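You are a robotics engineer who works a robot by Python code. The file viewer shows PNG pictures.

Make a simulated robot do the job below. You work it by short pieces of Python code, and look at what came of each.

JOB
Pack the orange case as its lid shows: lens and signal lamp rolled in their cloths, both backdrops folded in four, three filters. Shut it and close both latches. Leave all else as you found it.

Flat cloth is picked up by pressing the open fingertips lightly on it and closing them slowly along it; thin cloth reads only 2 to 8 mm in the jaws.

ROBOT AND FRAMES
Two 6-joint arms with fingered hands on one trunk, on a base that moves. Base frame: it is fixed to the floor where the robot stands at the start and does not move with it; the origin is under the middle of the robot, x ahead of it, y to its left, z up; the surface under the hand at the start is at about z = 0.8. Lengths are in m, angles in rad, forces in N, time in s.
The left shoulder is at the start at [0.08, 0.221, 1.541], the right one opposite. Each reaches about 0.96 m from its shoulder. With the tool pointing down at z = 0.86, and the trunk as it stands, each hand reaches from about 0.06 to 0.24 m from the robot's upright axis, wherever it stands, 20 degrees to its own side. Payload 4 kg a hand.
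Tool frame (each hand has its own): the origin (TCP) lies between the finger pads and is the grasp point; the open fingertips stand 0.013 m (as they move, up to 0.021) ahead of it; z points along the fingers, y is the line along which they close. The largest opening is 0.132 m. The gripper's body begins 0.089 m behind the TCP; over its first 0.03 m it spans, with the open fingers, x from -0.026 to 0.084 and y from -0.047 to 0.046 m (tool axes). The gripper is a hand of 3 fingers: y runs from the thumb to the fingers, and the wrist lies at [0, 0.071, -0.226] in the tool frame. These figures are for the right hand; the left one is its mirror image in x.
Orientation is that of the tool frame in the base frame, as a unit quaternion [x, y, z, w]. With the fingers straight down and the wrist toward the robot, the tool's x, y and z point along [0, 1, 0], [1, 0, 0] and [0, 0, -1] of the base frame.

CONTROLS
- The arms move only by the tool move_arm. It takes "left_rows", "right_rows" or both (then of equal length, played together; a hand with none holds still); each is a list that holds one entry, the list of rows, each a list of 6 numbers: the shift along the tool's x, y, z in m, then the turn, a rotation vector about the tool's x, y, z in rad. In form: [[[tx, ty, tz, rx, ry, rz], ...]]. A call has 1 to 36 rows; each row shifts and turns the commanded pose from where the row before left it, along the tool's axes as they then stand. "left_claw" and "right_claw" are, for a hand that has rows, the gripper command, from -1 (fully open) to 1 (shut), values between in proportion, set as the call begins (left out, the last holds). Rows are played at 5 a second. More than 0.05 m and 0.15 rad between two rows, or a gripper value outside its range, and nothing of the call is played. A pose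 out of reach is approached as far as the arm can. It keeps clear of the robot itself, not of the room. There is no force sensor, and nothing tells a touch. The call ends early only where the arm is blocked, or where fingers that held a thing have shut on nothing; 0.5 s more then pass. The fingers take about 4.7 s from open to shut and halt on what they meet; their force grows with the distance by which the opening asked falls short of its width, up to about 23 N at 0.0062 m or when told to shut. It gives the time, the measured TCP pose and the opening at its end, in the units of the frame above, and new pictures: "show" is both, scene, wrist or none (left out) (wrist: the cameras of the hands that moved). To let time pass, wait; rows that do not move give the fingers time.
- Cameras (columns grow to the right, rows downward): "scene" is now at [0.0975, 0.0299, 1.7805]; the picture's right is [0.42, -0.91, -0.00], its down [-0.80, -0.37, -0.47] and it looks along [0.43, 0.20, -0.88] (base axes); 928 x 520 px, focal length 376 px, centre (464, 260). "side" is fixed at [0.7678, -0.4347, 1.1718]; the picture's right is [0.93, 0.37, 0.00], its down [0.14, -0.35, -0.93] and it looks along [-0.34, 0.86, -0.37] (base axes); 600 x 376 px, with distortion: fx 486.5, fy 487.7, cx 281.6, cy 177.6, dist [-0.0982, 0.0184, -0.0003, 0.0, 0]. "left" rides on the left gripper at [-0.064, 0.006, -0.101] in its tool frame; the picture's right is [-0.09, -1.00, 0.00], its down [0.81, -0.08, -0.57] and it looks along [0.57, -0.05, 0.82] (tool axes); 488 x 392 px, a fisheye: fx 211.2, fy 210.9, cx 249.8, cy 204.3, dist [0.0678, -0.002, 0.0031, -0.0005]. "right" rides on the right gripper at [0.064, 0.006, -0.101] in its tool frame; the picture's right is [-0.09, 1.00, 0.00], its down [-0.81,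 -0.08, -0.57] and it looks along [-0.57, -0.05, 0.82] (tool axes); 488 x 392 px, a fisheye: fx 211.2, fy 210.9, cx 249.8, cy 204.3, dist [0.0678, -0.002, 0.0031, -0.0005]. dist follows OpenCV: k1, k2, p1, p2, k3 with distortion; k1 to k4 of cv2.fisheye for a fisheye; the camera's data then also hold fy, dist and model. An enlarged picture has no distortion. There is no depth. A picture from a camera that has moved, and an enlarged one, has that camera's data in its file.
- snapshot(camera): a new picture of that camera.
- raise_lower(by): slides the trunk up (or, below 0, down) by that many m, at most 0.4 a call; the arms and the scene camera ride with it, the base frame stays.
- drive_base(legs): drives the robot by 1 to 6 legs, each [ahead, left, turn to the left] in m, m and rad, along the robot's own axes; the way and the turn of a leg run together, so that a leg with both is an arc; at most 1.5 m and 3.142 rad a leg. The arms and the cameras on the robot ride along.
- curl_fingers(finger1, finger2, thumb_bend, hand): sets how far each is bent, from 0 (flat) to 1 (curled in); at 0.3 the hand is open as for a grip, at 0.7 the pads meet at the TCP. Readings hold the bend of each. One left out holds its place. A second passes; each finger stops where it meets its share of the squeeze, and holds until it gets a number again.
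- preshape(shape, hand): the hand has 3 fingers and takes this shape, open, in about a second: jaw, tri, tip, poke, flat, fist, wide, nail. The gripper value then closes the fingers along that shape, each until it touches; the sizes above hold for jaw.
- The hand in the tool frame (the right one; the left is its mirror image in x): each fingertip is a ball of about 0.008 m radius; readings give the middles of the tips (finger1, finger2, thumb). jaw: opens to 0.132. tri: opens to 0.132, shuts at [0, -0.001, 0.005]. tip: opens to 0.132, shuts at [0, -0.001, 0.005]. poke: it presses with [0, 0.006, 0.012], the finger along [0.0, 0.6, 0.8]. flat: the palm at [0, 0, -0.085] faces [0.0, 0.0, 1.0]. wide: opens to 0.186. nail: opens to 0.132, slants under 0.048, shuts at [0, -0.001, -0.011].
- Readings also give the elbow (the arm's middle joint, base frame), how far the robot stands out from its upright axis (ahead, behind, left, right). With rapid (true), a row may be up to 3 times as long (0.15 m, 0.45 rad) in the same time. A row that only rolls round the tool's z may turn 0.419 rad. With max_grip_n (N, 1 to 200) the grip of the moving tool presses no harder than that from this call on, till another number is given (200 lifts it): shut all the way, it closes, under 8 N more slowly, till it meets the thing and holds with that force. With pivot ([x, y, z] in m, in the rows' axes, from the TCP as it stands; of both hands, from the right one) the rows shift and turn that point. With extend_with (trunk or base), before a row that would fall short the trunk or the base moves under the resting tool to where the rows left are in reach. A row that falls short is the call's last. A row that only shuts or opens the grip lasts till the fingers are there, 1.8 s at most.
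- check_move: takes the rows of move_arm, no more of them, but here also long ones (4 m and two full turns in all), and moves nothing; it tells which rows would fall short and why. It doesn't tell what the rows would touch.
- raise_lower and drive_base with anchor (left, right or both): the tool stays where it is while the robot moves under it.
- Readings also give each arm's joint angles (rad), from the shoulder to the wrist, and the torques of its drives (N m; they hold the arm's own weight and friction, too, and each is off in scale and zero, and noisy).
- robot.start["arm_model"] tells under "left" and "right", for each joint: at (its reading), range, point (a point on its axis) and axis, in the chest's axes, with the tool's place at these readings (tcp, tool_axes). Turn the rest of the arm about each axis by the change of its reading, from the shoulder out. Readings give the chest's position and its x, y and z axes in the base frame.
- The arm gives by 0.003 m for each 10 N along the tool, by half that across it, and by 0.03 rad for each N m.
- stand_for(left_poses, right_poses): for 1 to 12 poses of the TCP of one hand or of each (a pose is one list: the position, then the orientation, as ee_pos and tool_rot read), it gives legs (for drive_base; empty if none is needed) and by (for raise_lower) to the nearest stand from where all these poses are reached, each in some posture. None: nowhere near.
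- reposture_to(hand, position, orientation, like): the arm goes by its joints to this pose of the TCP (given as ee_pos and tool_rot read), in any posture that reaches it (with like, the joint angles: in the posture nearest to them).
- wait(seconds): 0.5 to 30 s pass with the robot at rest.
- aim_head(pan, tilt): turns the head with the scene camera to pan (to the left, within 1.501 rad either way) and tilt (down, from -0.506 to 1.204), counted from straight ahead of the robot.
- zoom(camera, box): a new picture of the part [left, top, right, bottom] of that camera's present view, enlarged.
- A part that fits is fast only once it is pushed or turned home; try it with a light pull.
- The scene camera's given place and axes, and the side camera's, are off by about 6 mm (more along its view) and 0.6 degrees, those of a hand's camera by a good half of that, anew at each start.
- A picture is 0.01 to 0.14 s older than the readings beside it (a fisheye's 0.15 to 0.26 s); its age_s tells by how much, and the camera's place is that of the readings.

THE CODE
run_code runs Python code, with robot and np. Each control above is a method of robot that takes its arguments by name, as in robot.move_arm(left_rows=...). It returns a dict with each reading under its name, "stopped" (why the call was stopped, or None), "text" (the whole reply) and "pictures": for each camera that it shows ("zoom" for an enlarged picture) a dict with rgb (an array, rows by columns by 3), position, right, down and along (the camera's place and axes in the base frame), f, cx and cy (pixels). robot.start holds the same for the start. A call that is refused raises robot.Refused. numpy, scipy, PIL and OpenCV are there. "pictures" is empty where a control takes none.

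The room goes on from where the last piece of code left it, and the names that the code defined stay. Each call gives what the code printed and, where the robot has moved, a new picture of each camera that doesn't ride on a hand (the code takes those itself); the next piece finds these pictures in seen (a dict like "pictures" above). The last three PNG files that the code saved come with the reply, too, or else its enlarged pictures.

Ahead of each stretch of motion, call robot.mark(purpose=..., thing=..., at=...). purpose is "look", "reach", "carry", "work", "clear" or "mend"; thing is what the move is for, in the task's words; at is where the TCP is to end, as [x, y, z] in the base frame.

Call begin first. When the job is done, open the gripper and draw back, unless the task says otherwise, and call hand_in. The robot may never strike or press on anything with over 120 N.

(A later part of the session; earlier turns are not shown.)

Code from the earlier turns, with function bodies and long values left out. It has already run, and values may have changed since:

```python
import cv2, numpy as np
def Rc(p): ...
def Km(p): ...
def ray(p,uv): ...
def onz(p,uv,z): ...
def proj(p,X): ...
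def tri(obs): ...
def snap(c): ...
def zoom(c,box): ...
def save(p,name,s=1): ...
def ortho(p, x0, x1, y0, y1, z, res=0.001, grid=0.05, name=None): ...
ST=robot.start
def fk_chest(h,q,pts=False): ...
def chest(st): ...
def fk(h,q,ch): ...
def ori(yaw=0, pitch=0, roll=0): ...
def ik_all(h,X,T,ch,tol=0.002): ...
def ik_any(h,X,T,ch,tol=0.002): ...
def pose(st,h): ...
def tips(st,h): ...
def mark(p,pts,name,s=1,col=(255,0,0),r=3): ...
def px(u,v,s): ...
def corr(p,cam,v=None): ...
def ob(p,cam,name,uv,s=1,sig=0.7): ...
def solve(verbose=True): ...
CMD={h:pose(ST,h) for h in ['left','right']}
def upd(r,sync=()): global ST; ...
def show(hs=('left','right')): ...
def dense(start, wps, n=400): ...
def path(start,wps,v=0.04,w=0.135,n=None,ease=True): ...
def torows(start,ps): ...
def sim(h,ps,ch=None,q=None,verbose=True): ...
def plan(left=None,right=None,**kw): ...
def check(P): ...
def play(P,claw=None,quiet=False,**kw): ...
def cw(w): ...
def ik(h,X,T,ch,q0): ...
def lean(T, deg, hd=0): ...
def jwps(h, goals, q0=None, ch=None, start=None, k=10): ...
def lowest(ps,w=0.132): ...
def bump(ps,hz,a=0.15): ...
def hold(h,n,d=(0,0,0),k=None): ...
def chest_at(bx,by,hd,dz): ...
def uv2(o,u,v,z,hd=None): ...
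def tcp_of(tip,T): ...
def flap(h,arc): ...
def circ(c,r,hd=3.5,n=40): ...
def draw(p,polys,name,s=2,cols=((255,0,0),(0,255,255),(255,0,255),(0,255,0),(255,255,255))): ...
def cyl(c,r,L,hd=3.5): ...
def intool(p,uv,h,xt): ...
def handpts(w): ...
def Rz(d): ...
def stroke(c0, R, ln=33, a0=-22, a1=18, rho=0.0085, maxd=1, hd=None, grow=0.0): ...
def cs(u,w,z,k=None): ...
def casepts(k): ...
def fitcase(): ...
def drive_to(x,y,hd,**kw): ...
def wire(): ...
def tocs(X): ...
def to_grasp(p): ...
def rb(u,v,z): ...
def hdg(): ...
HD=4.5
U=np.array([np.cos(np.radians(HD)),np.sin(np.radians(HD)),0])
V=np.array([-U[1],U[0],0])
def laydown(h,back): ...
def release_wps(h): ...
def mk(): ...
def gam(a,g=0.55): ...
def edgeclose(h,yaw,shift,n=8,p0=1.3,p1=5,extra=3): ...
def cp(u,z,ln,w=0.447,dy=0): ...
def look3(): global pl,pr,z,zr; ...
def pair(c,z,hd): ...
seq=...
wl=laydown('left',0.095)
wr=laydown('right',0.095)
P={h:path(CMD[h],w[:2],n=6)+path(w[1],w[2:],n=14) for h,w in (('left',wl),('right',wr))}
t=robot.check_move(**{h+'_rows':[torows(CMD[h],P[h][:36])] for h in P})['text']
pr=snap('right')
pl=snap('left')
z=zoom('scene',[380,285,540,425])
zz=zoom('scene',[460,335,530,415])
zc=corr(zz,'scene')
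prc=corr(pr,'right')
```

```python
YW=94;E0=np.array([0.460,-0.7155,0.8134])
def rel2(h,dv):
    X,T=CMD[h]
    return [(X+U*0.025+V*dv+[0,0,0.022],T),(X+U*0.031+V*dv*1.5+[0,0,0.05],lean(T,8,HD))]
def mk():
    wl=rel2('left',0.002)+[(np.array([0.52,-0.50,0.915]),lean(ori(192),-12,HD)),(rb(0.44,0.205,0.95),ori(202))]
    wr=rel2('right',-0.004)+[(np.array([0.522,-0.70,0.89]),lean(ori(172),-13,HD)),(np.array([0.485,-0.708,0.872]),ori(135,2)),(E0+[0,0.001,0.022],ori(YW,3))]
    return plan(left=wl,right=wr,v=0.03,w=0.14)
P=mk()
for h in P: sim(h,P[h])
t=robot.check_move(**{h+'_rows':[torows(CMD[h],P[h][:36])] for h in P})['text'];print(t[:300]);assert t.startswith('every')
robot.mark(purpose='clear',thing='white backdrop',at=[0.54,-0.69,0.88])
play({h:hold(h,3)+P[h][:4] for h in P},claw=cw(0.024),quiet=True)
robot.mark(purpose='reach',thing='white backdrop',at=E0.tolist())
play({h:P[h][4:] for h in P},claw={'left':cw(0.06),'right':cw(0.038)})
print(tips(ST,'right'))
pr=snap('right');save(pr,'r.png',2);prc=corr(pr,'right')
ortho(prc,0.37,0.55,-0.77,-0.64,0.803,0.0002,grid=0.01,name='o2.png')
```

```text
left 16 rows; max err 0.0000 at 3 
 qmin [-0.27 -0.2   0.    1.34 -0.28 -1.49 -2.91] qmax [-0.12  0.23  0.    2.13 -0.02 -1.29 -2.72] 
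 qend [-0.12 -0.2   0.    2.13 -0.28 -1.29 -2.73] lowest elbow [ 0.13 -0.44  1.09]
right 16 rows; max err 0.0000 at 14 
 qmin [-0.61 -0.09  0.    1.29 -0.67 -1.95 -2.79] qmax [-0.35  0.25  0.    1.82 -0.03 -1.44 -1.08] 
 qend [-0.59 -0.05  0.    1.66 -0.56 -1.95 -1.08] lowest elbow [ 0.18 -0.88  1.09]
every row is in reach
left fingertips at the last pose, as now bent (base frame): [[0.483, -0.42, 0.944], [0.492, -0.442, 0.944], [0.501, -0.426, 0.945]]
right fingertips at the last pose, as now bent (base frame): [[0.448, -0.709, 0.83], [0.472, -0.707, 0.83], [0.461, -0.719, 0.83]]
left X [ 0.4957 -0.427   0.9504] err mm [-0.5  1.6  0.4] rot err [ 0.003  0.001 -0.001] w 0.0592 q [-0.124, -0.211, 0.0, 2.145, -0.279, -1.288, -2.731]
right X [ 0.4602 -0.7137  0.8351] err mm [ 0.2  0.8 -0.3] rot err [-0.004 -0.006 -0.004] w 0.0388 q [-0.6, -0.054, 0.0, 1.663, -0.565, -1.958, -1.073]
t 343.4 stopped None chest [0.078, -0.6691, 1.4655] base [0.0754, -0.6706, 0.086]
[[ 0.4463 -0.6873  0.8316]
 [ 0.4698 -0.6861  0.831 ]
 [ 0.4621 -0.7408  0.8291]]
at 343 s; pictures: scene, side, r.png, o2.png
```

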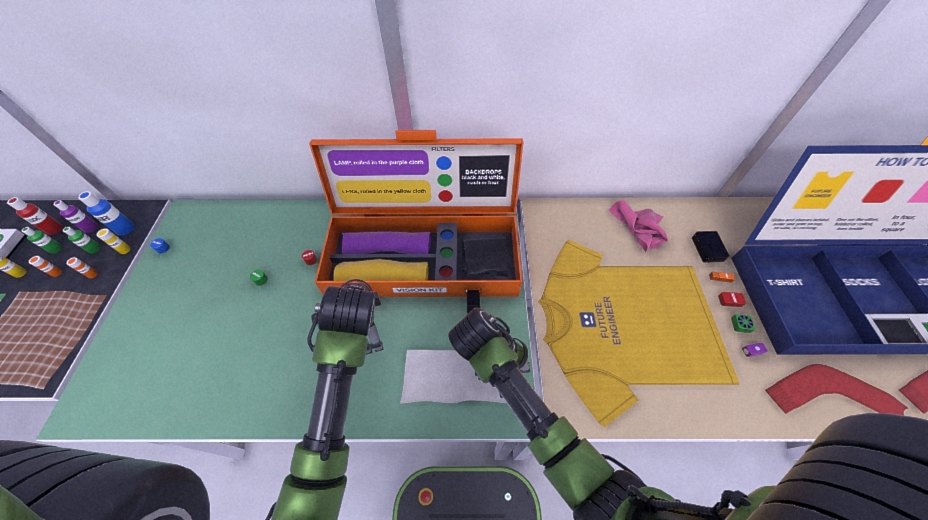

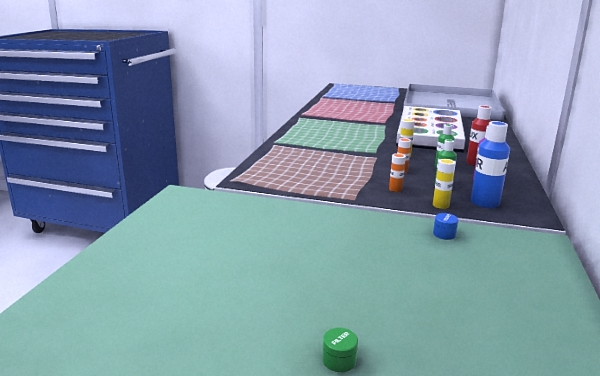

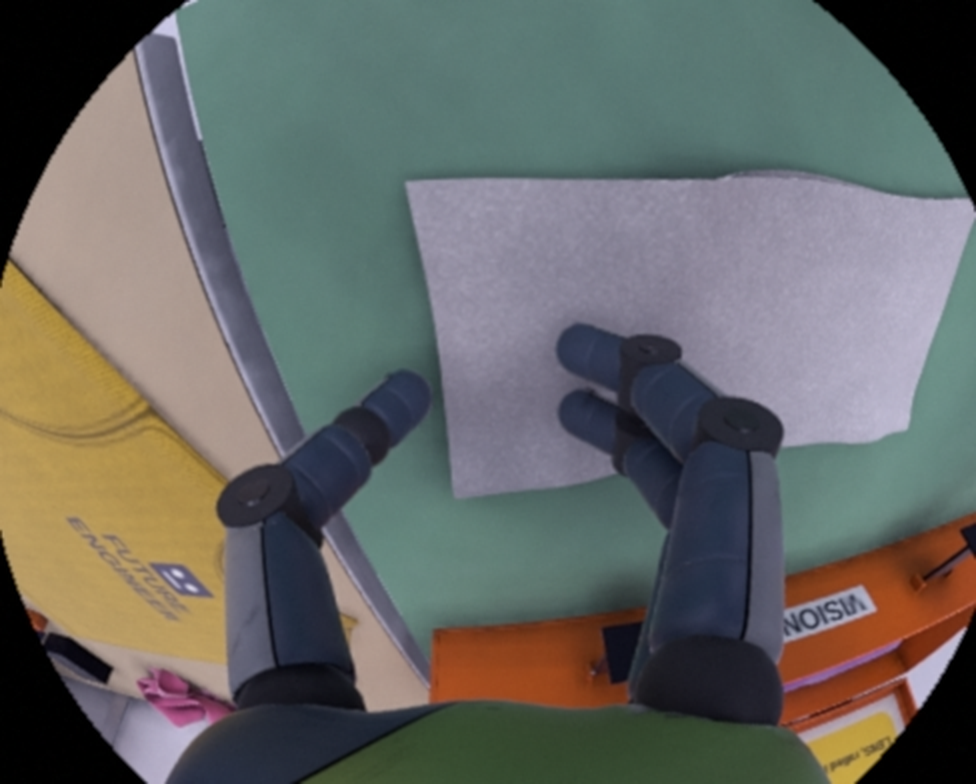

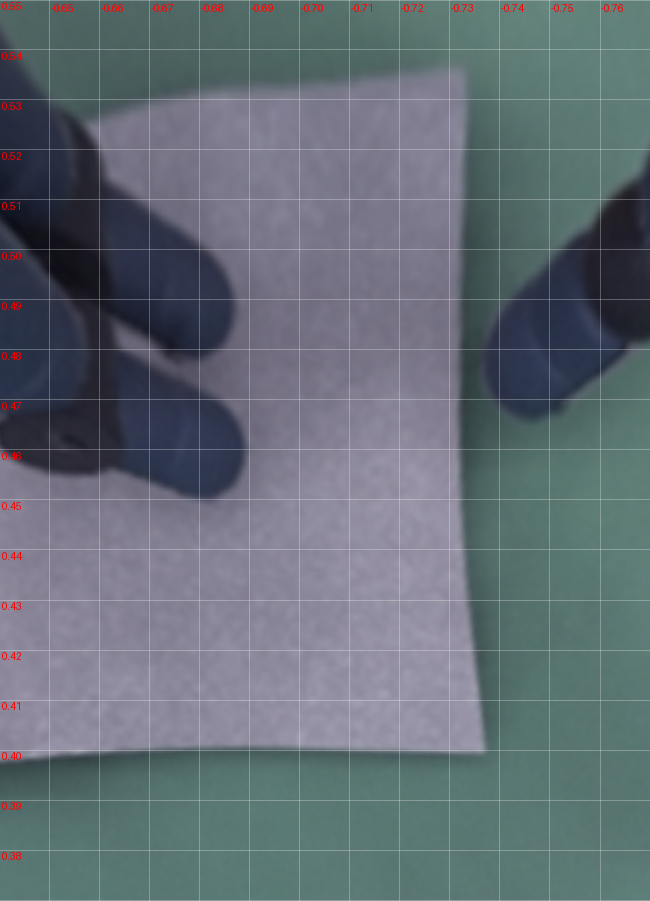

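```python
E0=np.array([0.4605,-0.7165,0.8134])
play(plan(right=[(E0,ori(YW,1.5))],v=0.008))
tp=tips(ST,'right');print(tp)
assert tp[2,1]<-0.741 and tp[:,2].max()<0.8118
robot.mark(purpose='work',thing='white backdrop',at=(E0+[0,0.018,0]).tolist())
play({'right':edgeclose('right',YW,0.018,n=7,p0=1.5)},claw=1,max_grip_n=15)
print(tips(ST,'right'))
pr=snap('right');save(pr,'r.png',2)
zr=zoom('right',[170,60,330,270]);save(gam(zr['rgb'],0.8),'zr.png',2)
```

```text
right X [ 0.4609 -0.7153  0.8149] err mm [0.4 1.2 1.5] rot err [-0.002 -0.001 -0.004] w 0.0392 q [-0.606, -0.04, 0.0, 1.585, -0.569, -1.92, -1.042]
t 344.5 stopped None chest [0.0777, -0.6689, 1.4656] base [0.0754, -0.6706, 0.086]
[[ 0.447  -0.689   0.8108]
 [ 0.4705 -0.6878  0.8102]
 [ 0.4628 -0.7425  0.8095]]
right X [ 0.4604 -0.696   0.8167] err mm [1.2 2.5 3.3] rot err [-0.001 -0.003 -0.002] w 0.0 q [-0.616, -0.031, 0.0, 1.592, -0.515, -1.906, -1.023]
t 347.1 stopped None chest [0.0772, -0.669, 1.4656] base [0.0754, -0.6706, 0.086]
[[ 0.4475 -0.6892  0.8099]
 [ 0.4721 -0.6894  0.8122]
 [ 0.4607 -0.7059  0.8114]]
at 347 s; pictures: scene, side, r.png, zr.png
```

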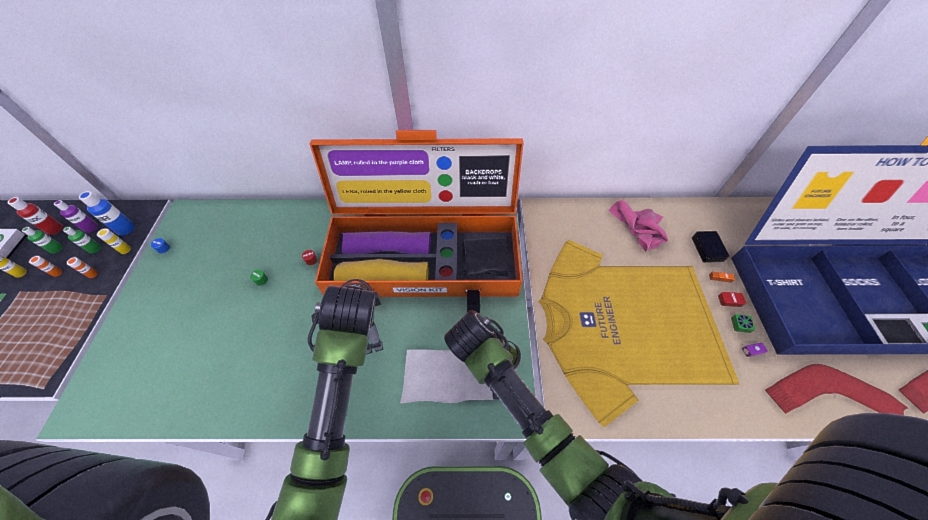

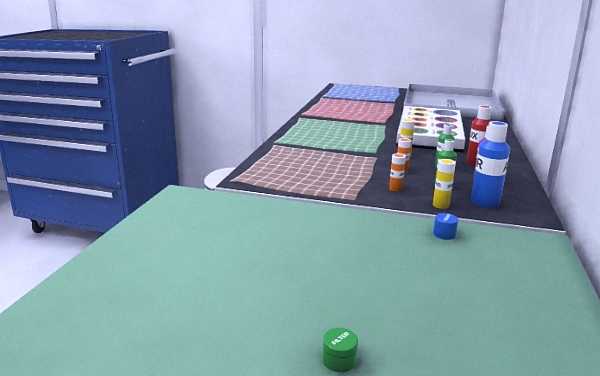

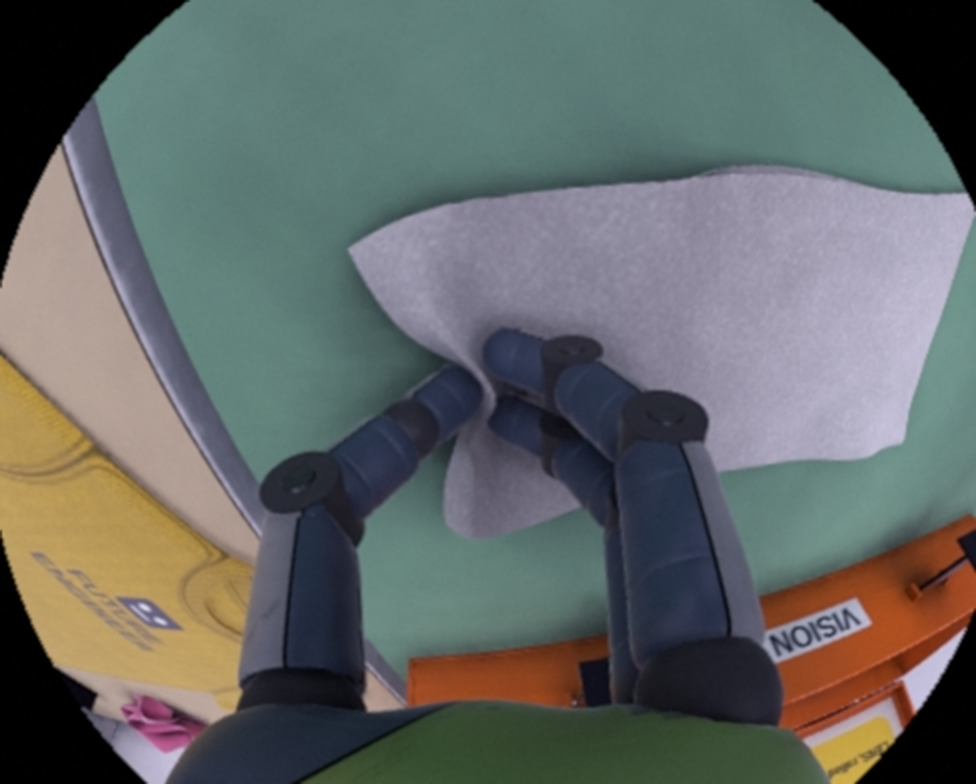

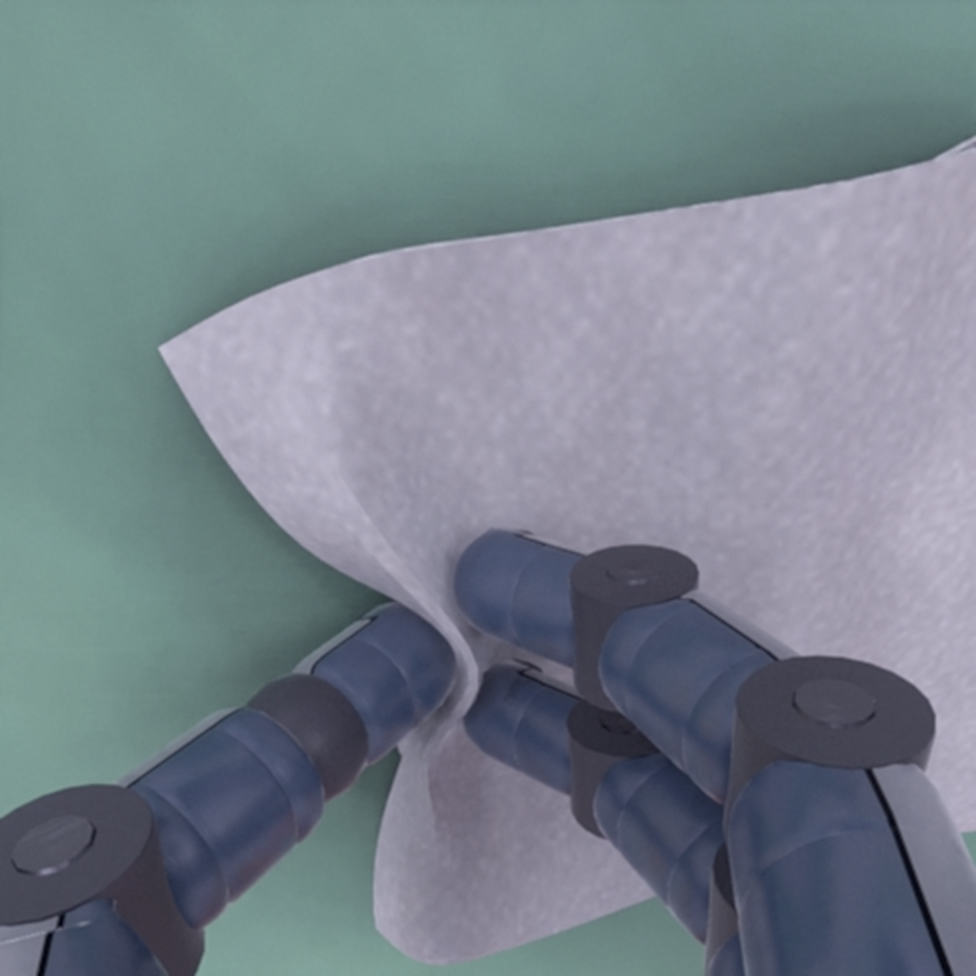

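```python
wps=[(np.array([0.460,-0.690,0.85]),ori(94.5,11)),(np.array([0.461,-0.668,0.905]),ori(105,20)),(np.array([0.467,-0.648,0.98]),ori(132,17)),(np.array([0.495,-0.645,1.06]),ori(162,4)),(np.array([0.56,-0.675,1.135]),lean(ori(184.8),8,HD))]
P=plan(right=wps,v=0.025,w=0.11)
sim('right',P['right'])
t=robot.check_move(right_rows=[torows(CMD['right'],P['right'])])['text'];print(t[:300]);assert t.startswith('every')
robot.mark(purpose='carry',thing='white backdrop',at=wps[-1][0].tolist())
play(P)
pr=snap('right');save(pr,'r.png',2)
zl=zoom('left',[160,260,260,360]);save(gam(zl['rgb'],0.9),'zl.png',1.6)
z=zoom('scene',[400,220,560,380]);save(gam(z['rgb'],0.8),'z.png',1.5)
```

```text
right 19 rows; max err 0.0000 at 18 
 qmin [-0.67 -0.06  0.    1.62 -0.57 -1.98 -2.82] qmax [-0.52  0.19  0.    2.28 -0.37 -1.69 -1.05] 
 qend [-0.52  0.19  0.    2.28 -0.38 -1.69 -2.82] lowest elbow [ 0.18 -0.87  1.09]
every row is in reach
right fingertips at the last pose, as now bent (base frame): [[0.556, -0.686, 1.128], [0.554, -0.662, 1.13], [0.571, -0.673, 1.132]]
right X [ 0.5596 -0.6739  1.1353] err mm [-0.4  1.1  0.3] rot err [ 0.005 -0.003 -0.001] w 0.0 q [-0.532, 0.178, 0.0, 2.299, -0.393, -1.698, -2.817]
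t 352.1 stopped None chest [0.0784, -0.6689, 1.4655] base [0.0754, -0.6706, 0.086]
at 352 s; pictures: scene, side, r.png, zl.png, z.png
```

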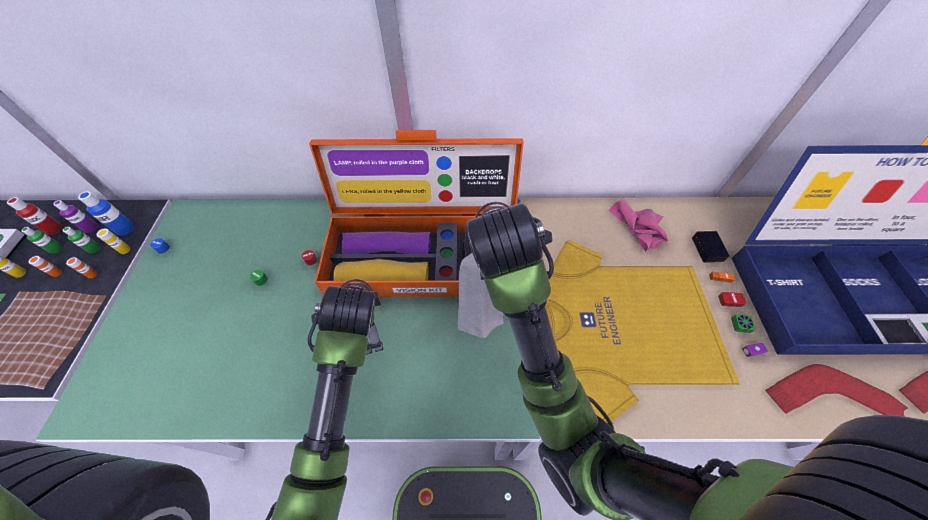

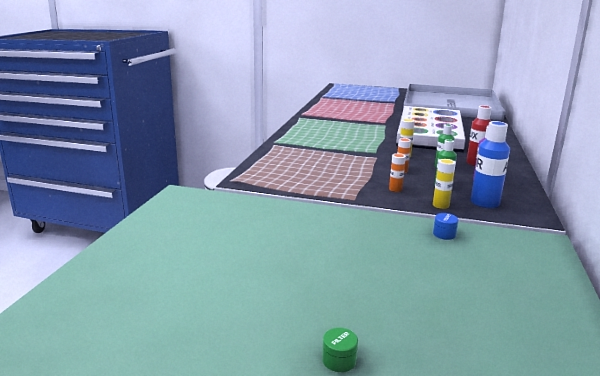

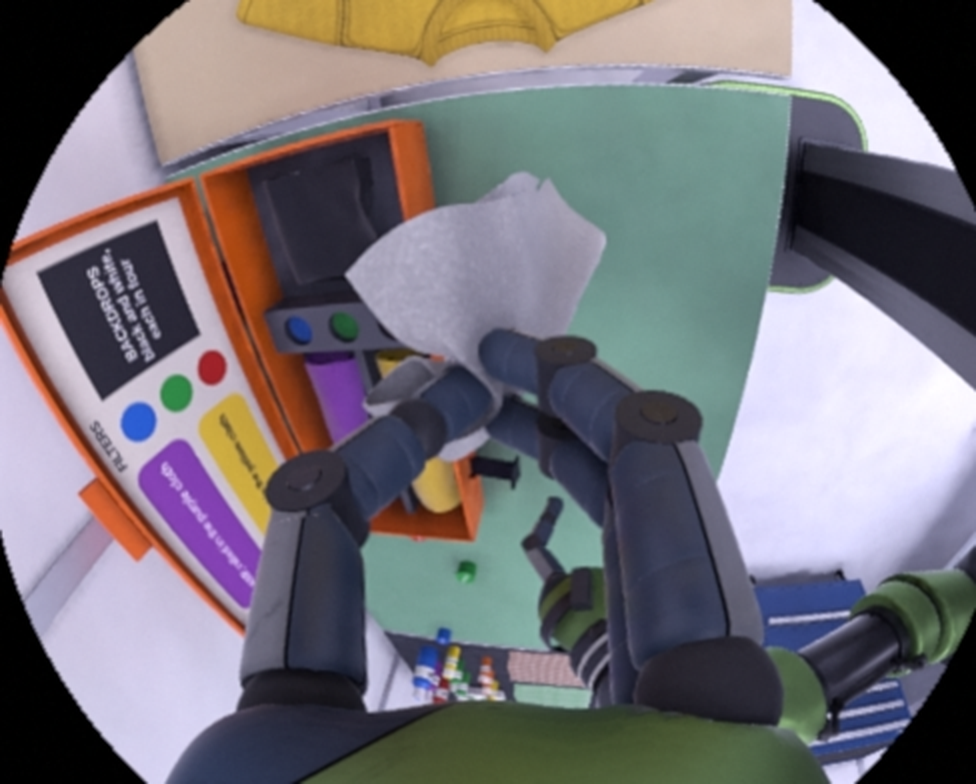

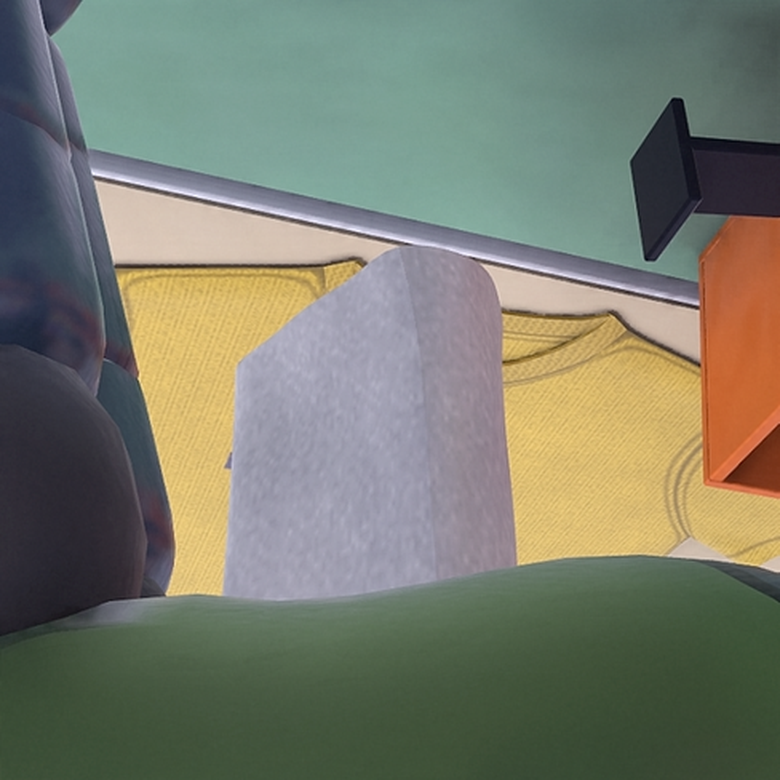

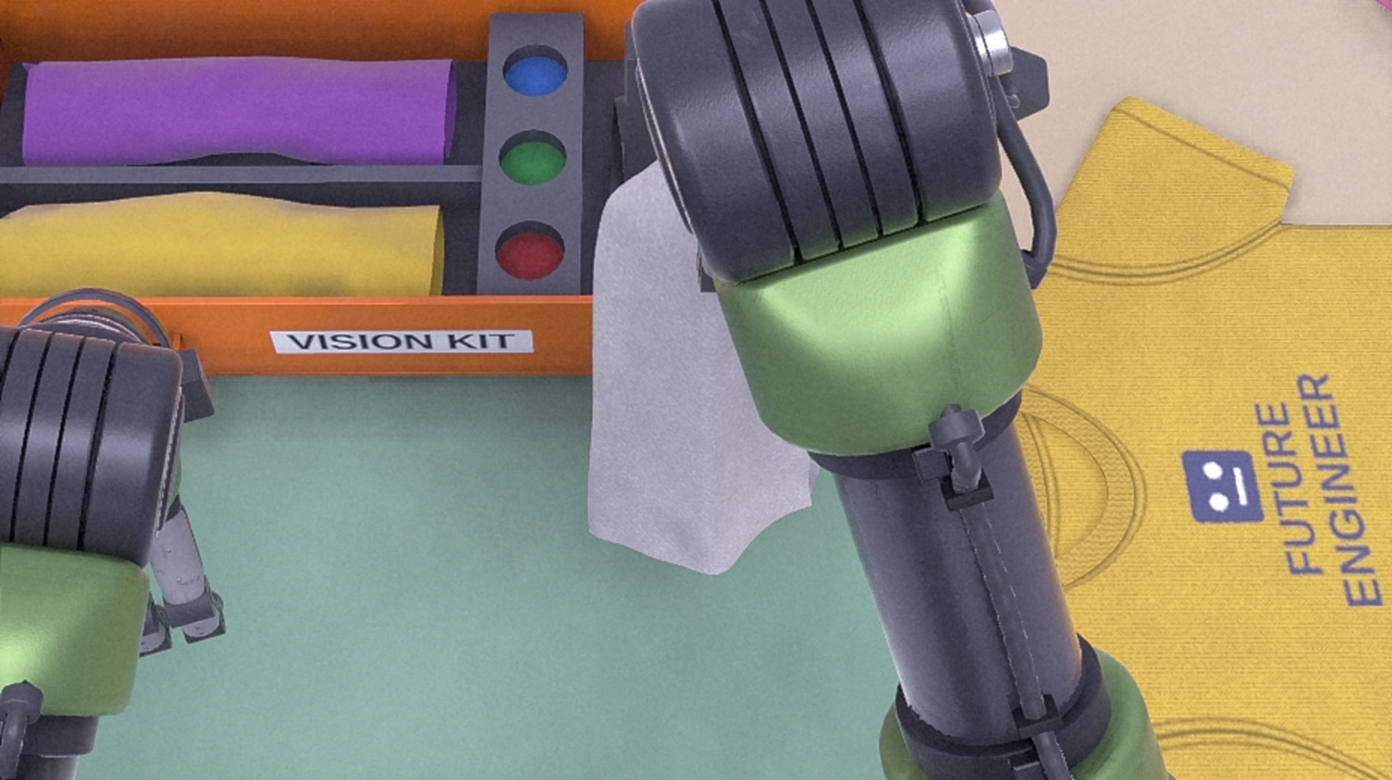

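```python
pr=snap('right');z=zoom('scene',[400,220,560,380]);zl=zoom('left',[160,260,260,360])
save(pr,'r.png',2);save(gam(z['rgb'],0.8),'z.png',1.5)
zc=corr(z,'scene');prc=corr(pr,'right');zlc=corr(zl,'left')
X0=tocs(pose(ST,'right')[0]);print(X0)
for o in ([(zc,px(715,574,1.5)),(prc,px(605,240,2))],[(zc,px(811,505,1.5)),(prc,px(549,178,2))],[(zc,px(589,532,1.5)),(zlc,px(400,247,1.6))],[(zc,px(715,574,1.5)),(zlc,px(238,362,1.6))]):
    X,e=tri(o);print((tocs(X)-X0).round(4),e)
```

```text
[-0.1161  0.4315  1.1353]
[-0.0494 -0.0066 -0.2199] [0.0003, 0.0003]
[-0.0095  0.0401 -0.2327] [0.0002, 0.0002]
[-0.0266 -0.0645 -0.2208] [0.0014, 0.0014]
[-0.049  -0.0069 -0.2181] [0.0009, 0.0009]
at 352 s; pictures: r.png, z.png
```

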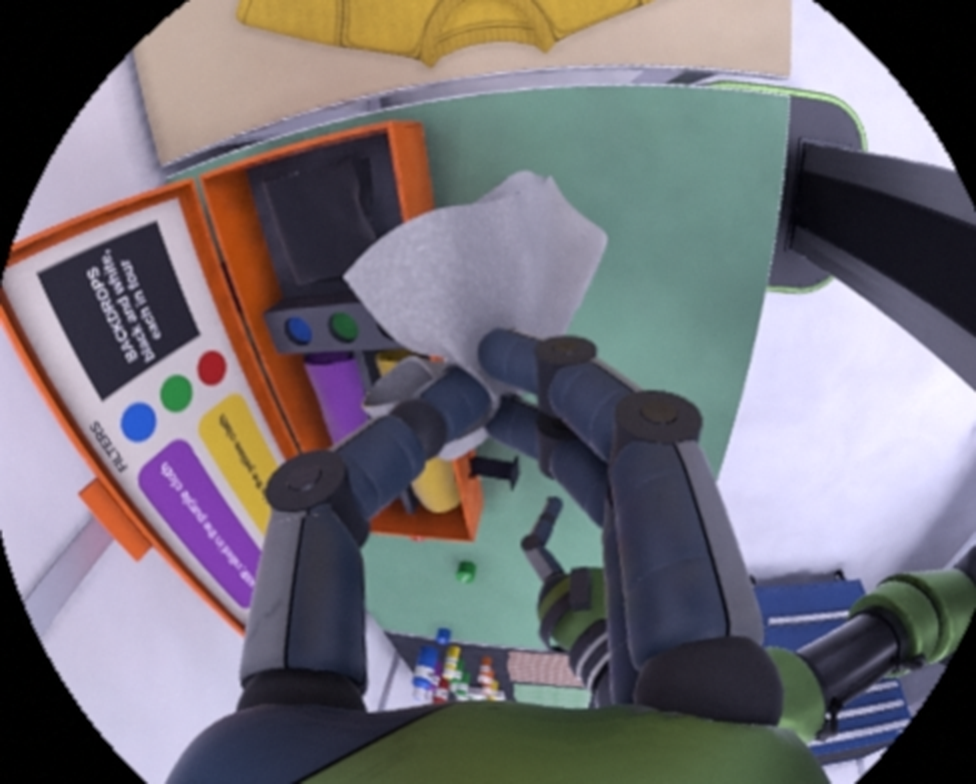

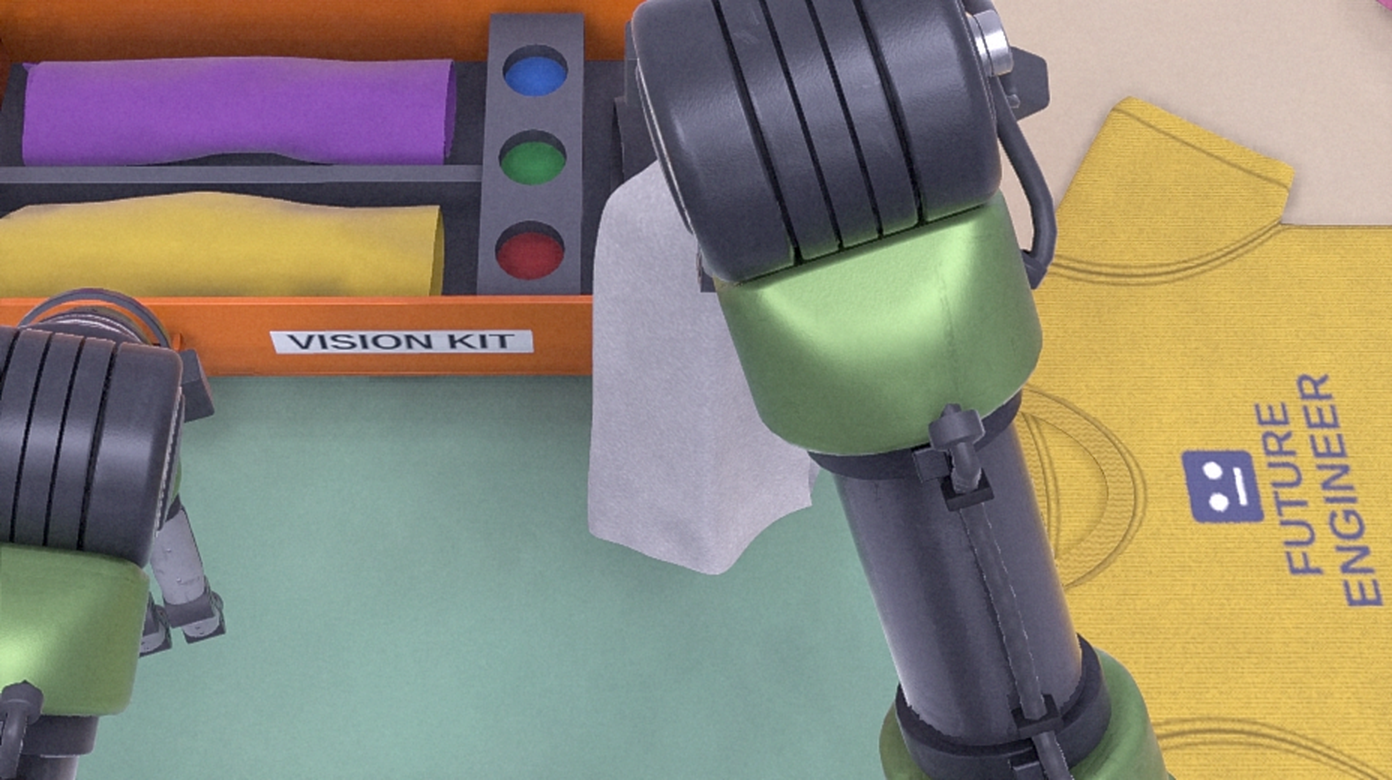

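```python
W1=0.452
A=[cp(-0.02,1.14,8,w=0.446),cp(0.06,1.128,8,w=W1,dy=-2),cp(0.076,1.095,8,w=W1,dy=-4),cp(0.08,1.06,8,w=W1,dy=-4)]
B=[cp(0.10,1.042,8,w=W1,dy=-4),cp(0.135,1.01,9,w=0.450,dy=-2),cp(0.166,0.982,11,w=0.448,dy=-1),cp(0.185,0.962,12,w=0.446)]
PA=path(CMD['right'],A,v=0.02);PB=path(A[-1],B,v=0.016)
sim('right',PA+PB)
robot.mark(purpose='carry',thing='white backdrop',at=A[-1][0].tolist())
play({'right':PA},quiet=True)
pr0=snap('right');save(pr0,'r0.png',2)
robot.mark(purpose='work',thing='white backdrop',at=B[-1][0].tolist())
play({'right':PB})
pr=snap('right');save(gam(pr['rgb'],0.8),'r.png',2)
z=zoom('scene',[430,170,560,320]);save(gam(z['rgb'],0.8),'z.png',1.5)
```

```text
right 24 rows; max err 0.0000 at 22 
 qmin [-0.51  0.21  0.    0.89 -0.37 -1.69 -2.88] qmax [-0.27  0.69  0.    2.26 -0.26 -0.72 -2.73] 
 qend [-0.27  0.69  0.    0.89 -0.32 -0.72 -2.73] lowest elbow [ 0.27 -0.82  1.11]
right X [ 0.8602 -0.6618  0.9621] err mm [-0.6  0.9  0.1] rot err [ 0.001 -0.002 -0.001] w 0.0 q [-0.271, 0.663, 0.0, 0.949, -0.314, -0.742, -2.737]
t 358.1 stopped None chest [0.0799, -0.6687, 1.4655] base [0.0754, -0.6706, 0.086]
at 358 s; pictures: scene, side, r0.png, r.png, z.png
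```

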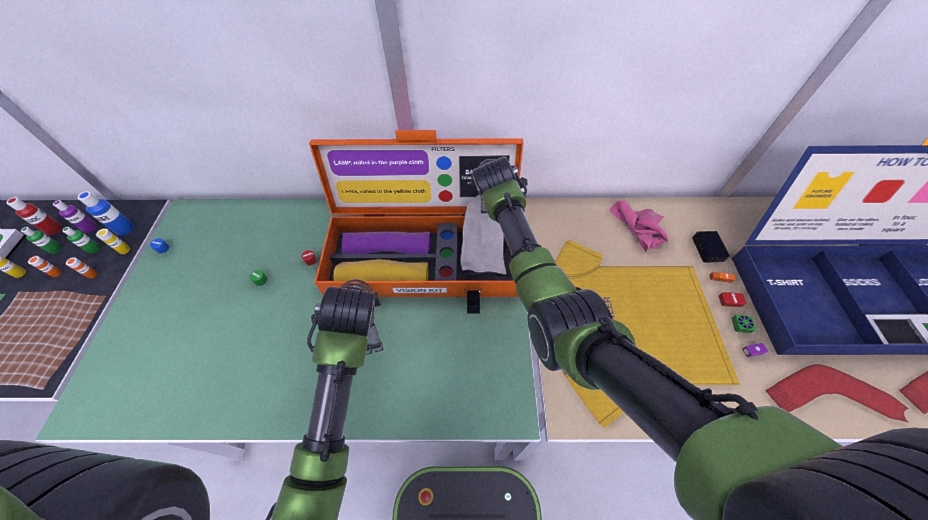

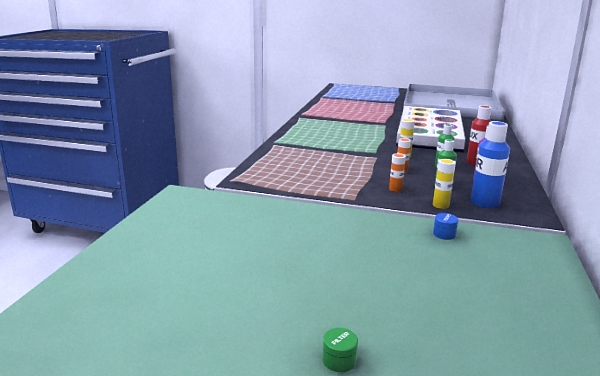

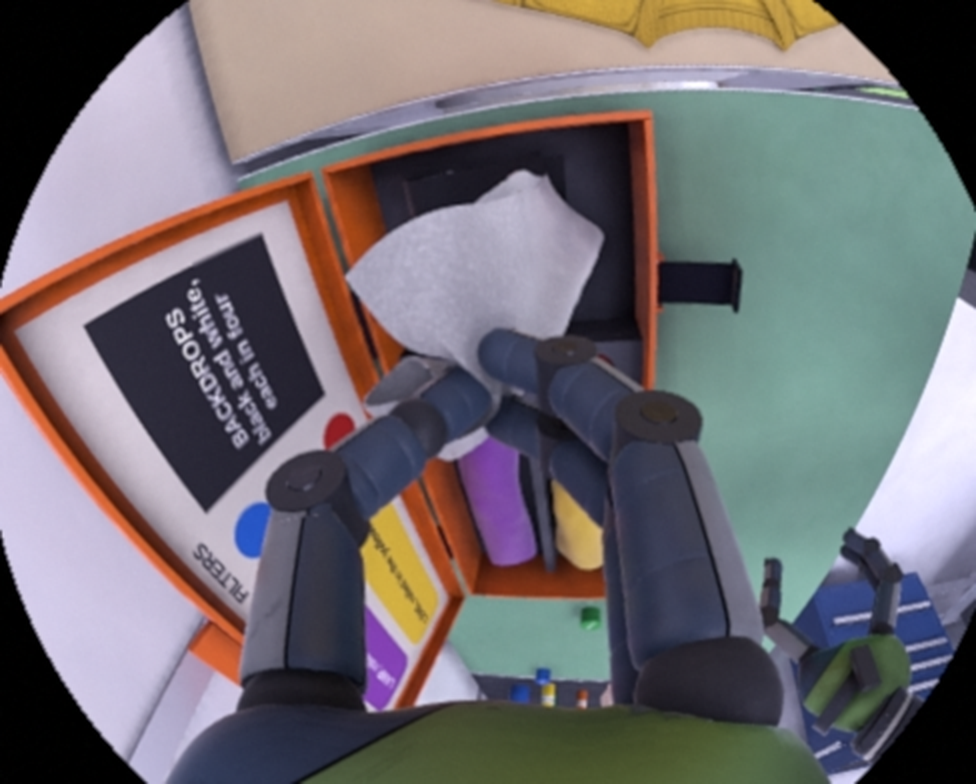

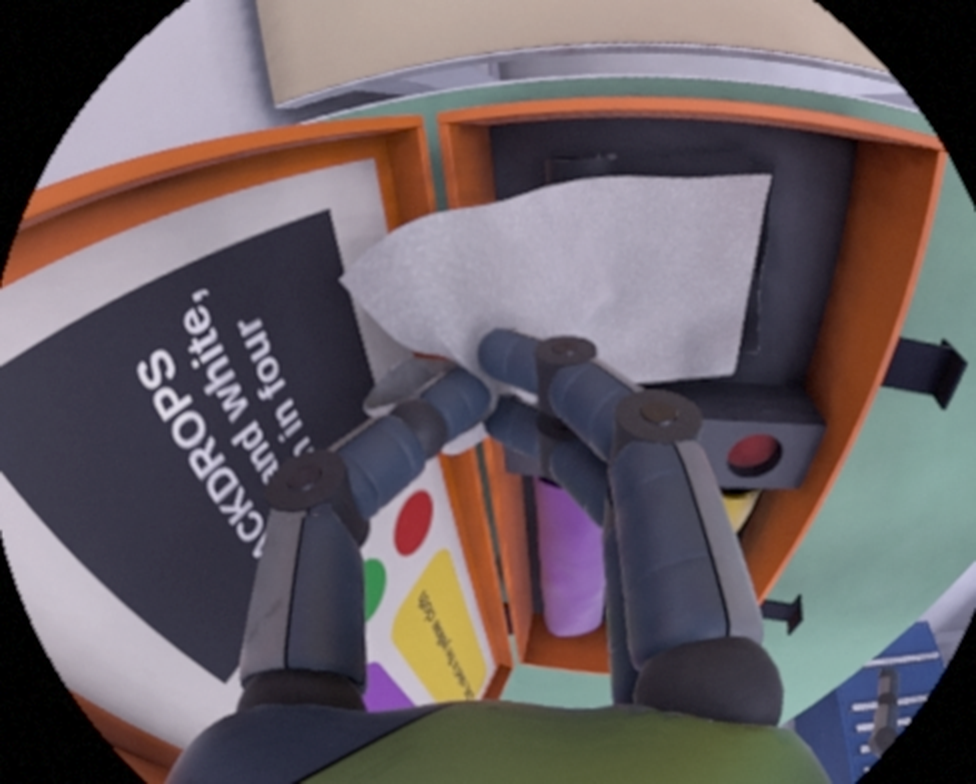

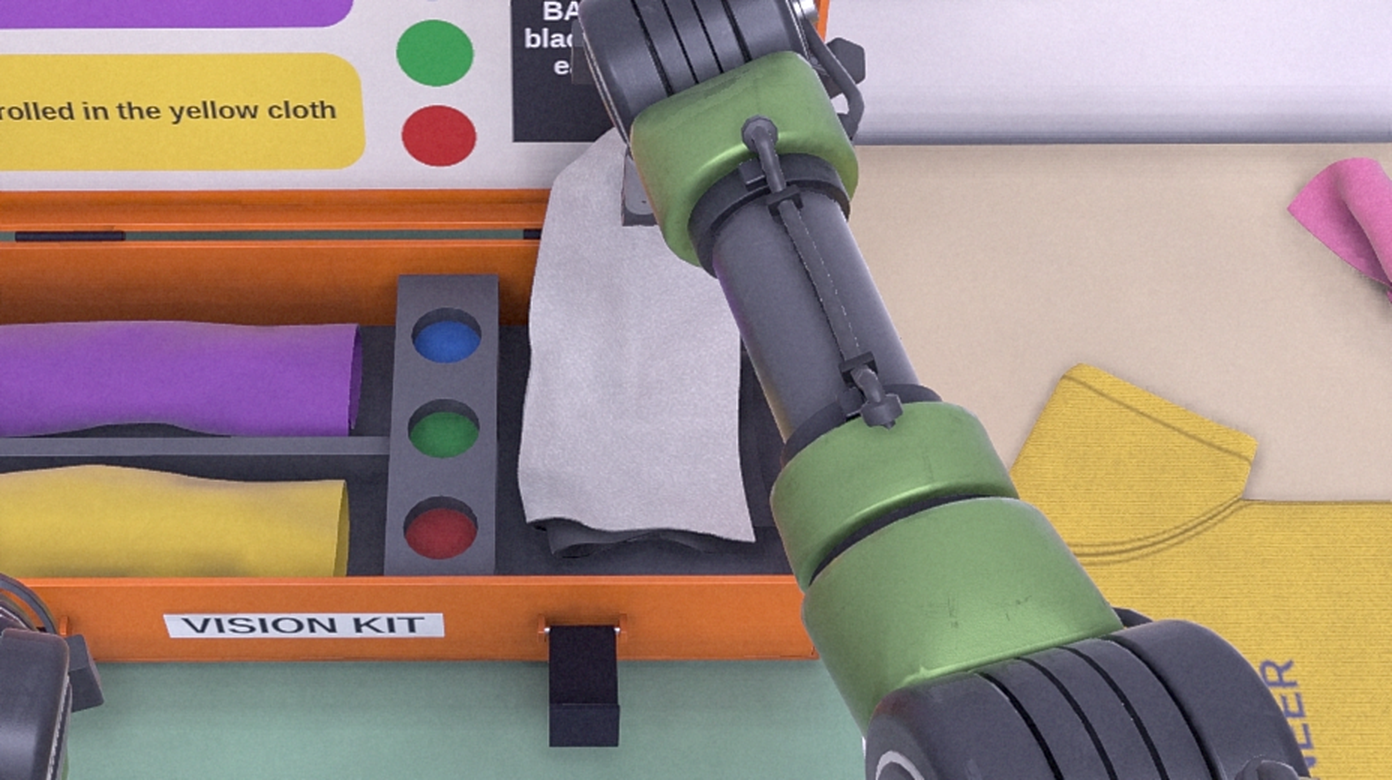

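```python
zc=corr(z,'scene');prc=corr(pr,'right')
for o in ([(zc,px(753,542,1.5)),(prc,px(771,174,2))],[(zc,px(526,520,1.5)),(prc,px(735,375,2))]):
    X,e=tri(o);print(tocs(X).round(4),e)
print(tocs(onz(zc,px(645,530,1.5),0.823)))
```

```text
[0.0602 0.4974 0.8181] [0.0013, 0.0013]
[0.0664 0.377  0.8292] [0.002, 0.002]
[0.0651 0.4385 0.823 ]
at 358 s; pictures: none, as the robot has not moved
```

```python
W0=0.439
P=plan(right=[cp(0.186,0.943,12,w=0.444),cp(0.178,0.927,12,w=0.443),cp(0.157,0.913,13,w=0.442),cp(0.13,0.895,15,w=0.441),cp(0.103,0.871,18,w=W0),cp(0.088,0.85,20,w=W0)],v=0.016)
sim('right',P['right'])
robot.mark(purpose='work',thing='white backdrop',at=P['right'][-1][0].tolist())
play(P)
pr=snap('right');save(gam(pr['rgb'],0.8),'r.png',2)
z=zoom('scene',[430,170,560,320]);save(gam(z['rgb'],0.8),'z.png',1.5)
```

```text
right 11 rows; max err 0.0000 at 5 
 qmin [-0.35  0.34  0.    0.8  -0.66 -0.7  -2.71] qmax [-0.27  0.7   0.    1.1  -0.33 -0.5  -2.36] 
 qend [-0.35  0.34  0.    1.09 -0.66 -0.5  -2.36] lowest elbow [ 0.32 -0.82  1.12]
right X [ 0.7635 -0.6629  0.8512] err mm [-0.1  1.1  1.2] rot err [ 0.002  0.002 -0.001] w 0.0 q [-0.351, 0.326, 0.0, 1.115, -0.654, -0.513, -2.368]
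t 361.6 stopped None chest [0.079, -0.6688, 1.4655] base [0.0754, -0.6706, 0.086]
at 362 s; pictures: scene, side, r.png, z.png
```

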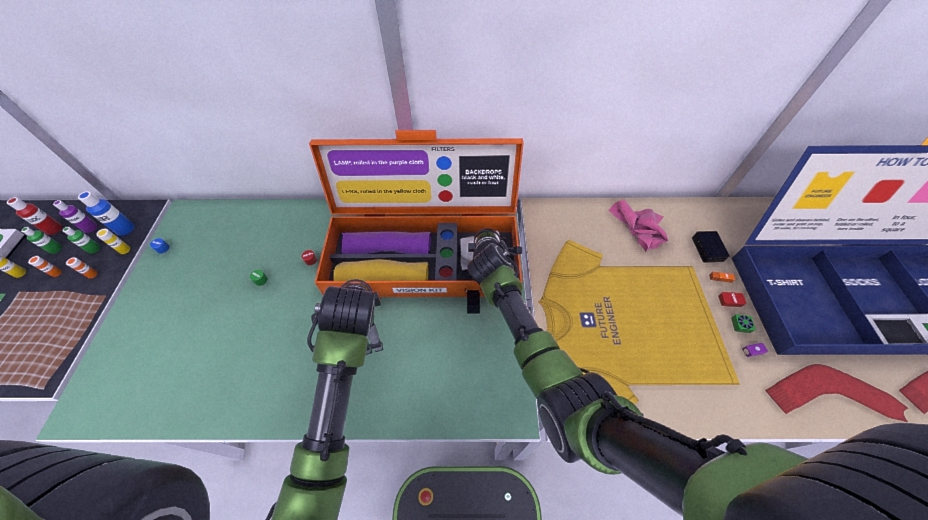

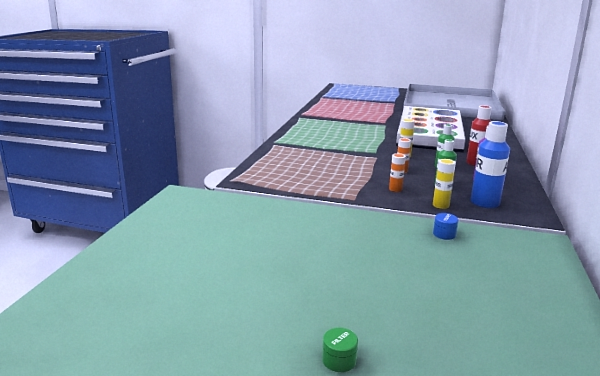

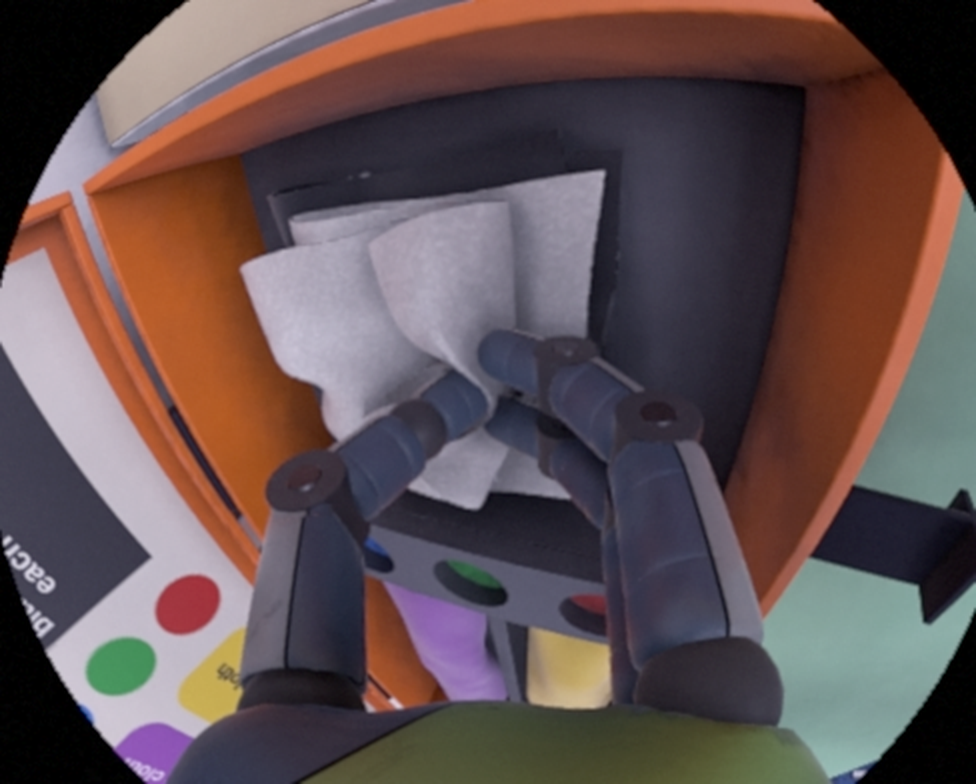

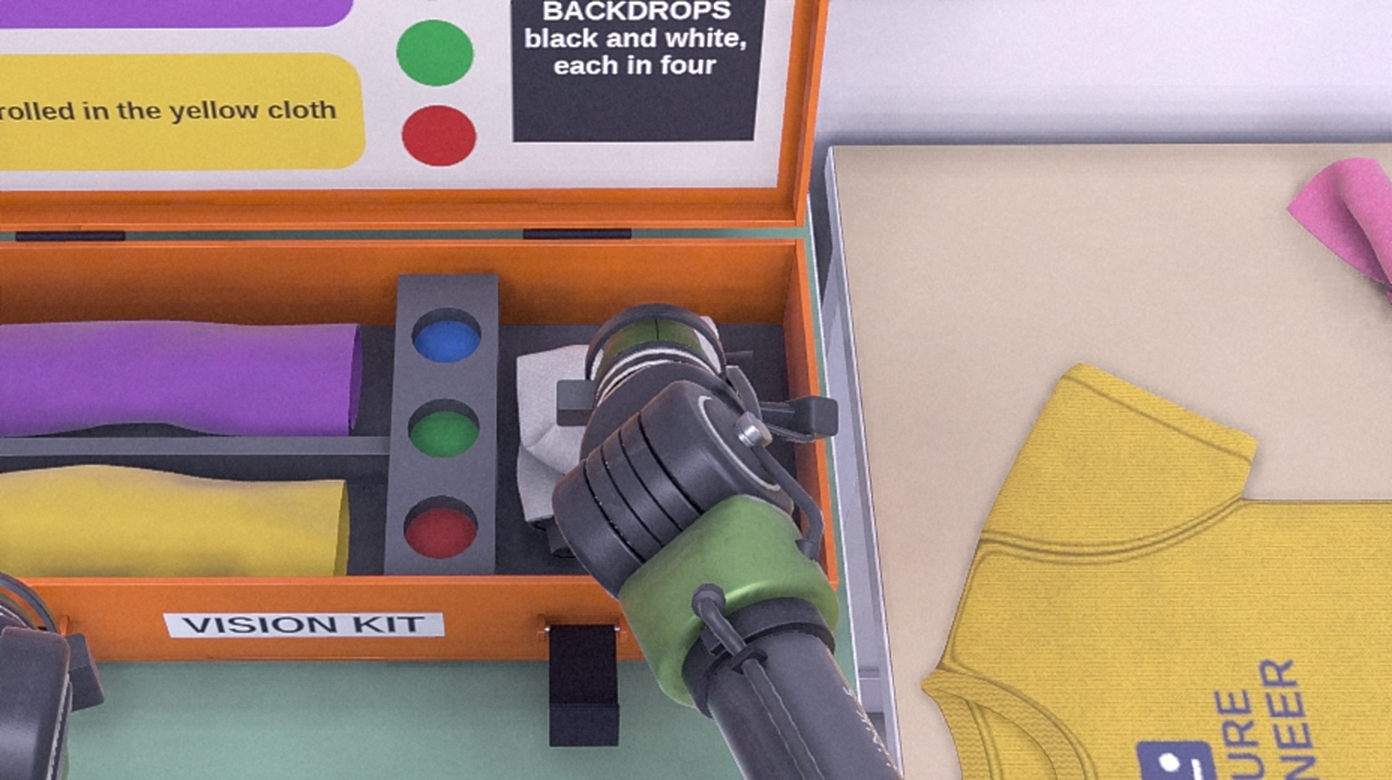

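```python
zr=zoom('right',[100,60,330,270]);save(gam(zr['rgb'],0.8),'zr.png',2)
zc=corr(z,'scene');prc=corr(pr,'right')
X,e=tri([(zc,px(712,318,1.5)),(prc,px(242,266,2))]);print(tocs(X),e)
for zz_ in (0.825,0.835,0.845): print(tocs(onz(zc,px(518,355,1.5),zz_)).round(4),tocs(onz(prc,px(290,216,2),zz_)).round(4))
pl=snap('left');zl=zoom('left',[270,240,390,350]);save(gam(zl['rgb'],0.8),'zl.png',1.6)
```

```text
[0.1938 0.4792 0.8406] [0.0003, 0.0003]
[0.1804 0.3704 0.825 ] [0.1751 0.493  0.825 ]
[0.1728 0.3706 0.835 ] [0.1642 0.4941 0.835 ]
[0.1653 0.3708 0.845 ] [0.1533 0.4952 0.845 ]
at 362 s; pictures: zr.png, zl.png
```

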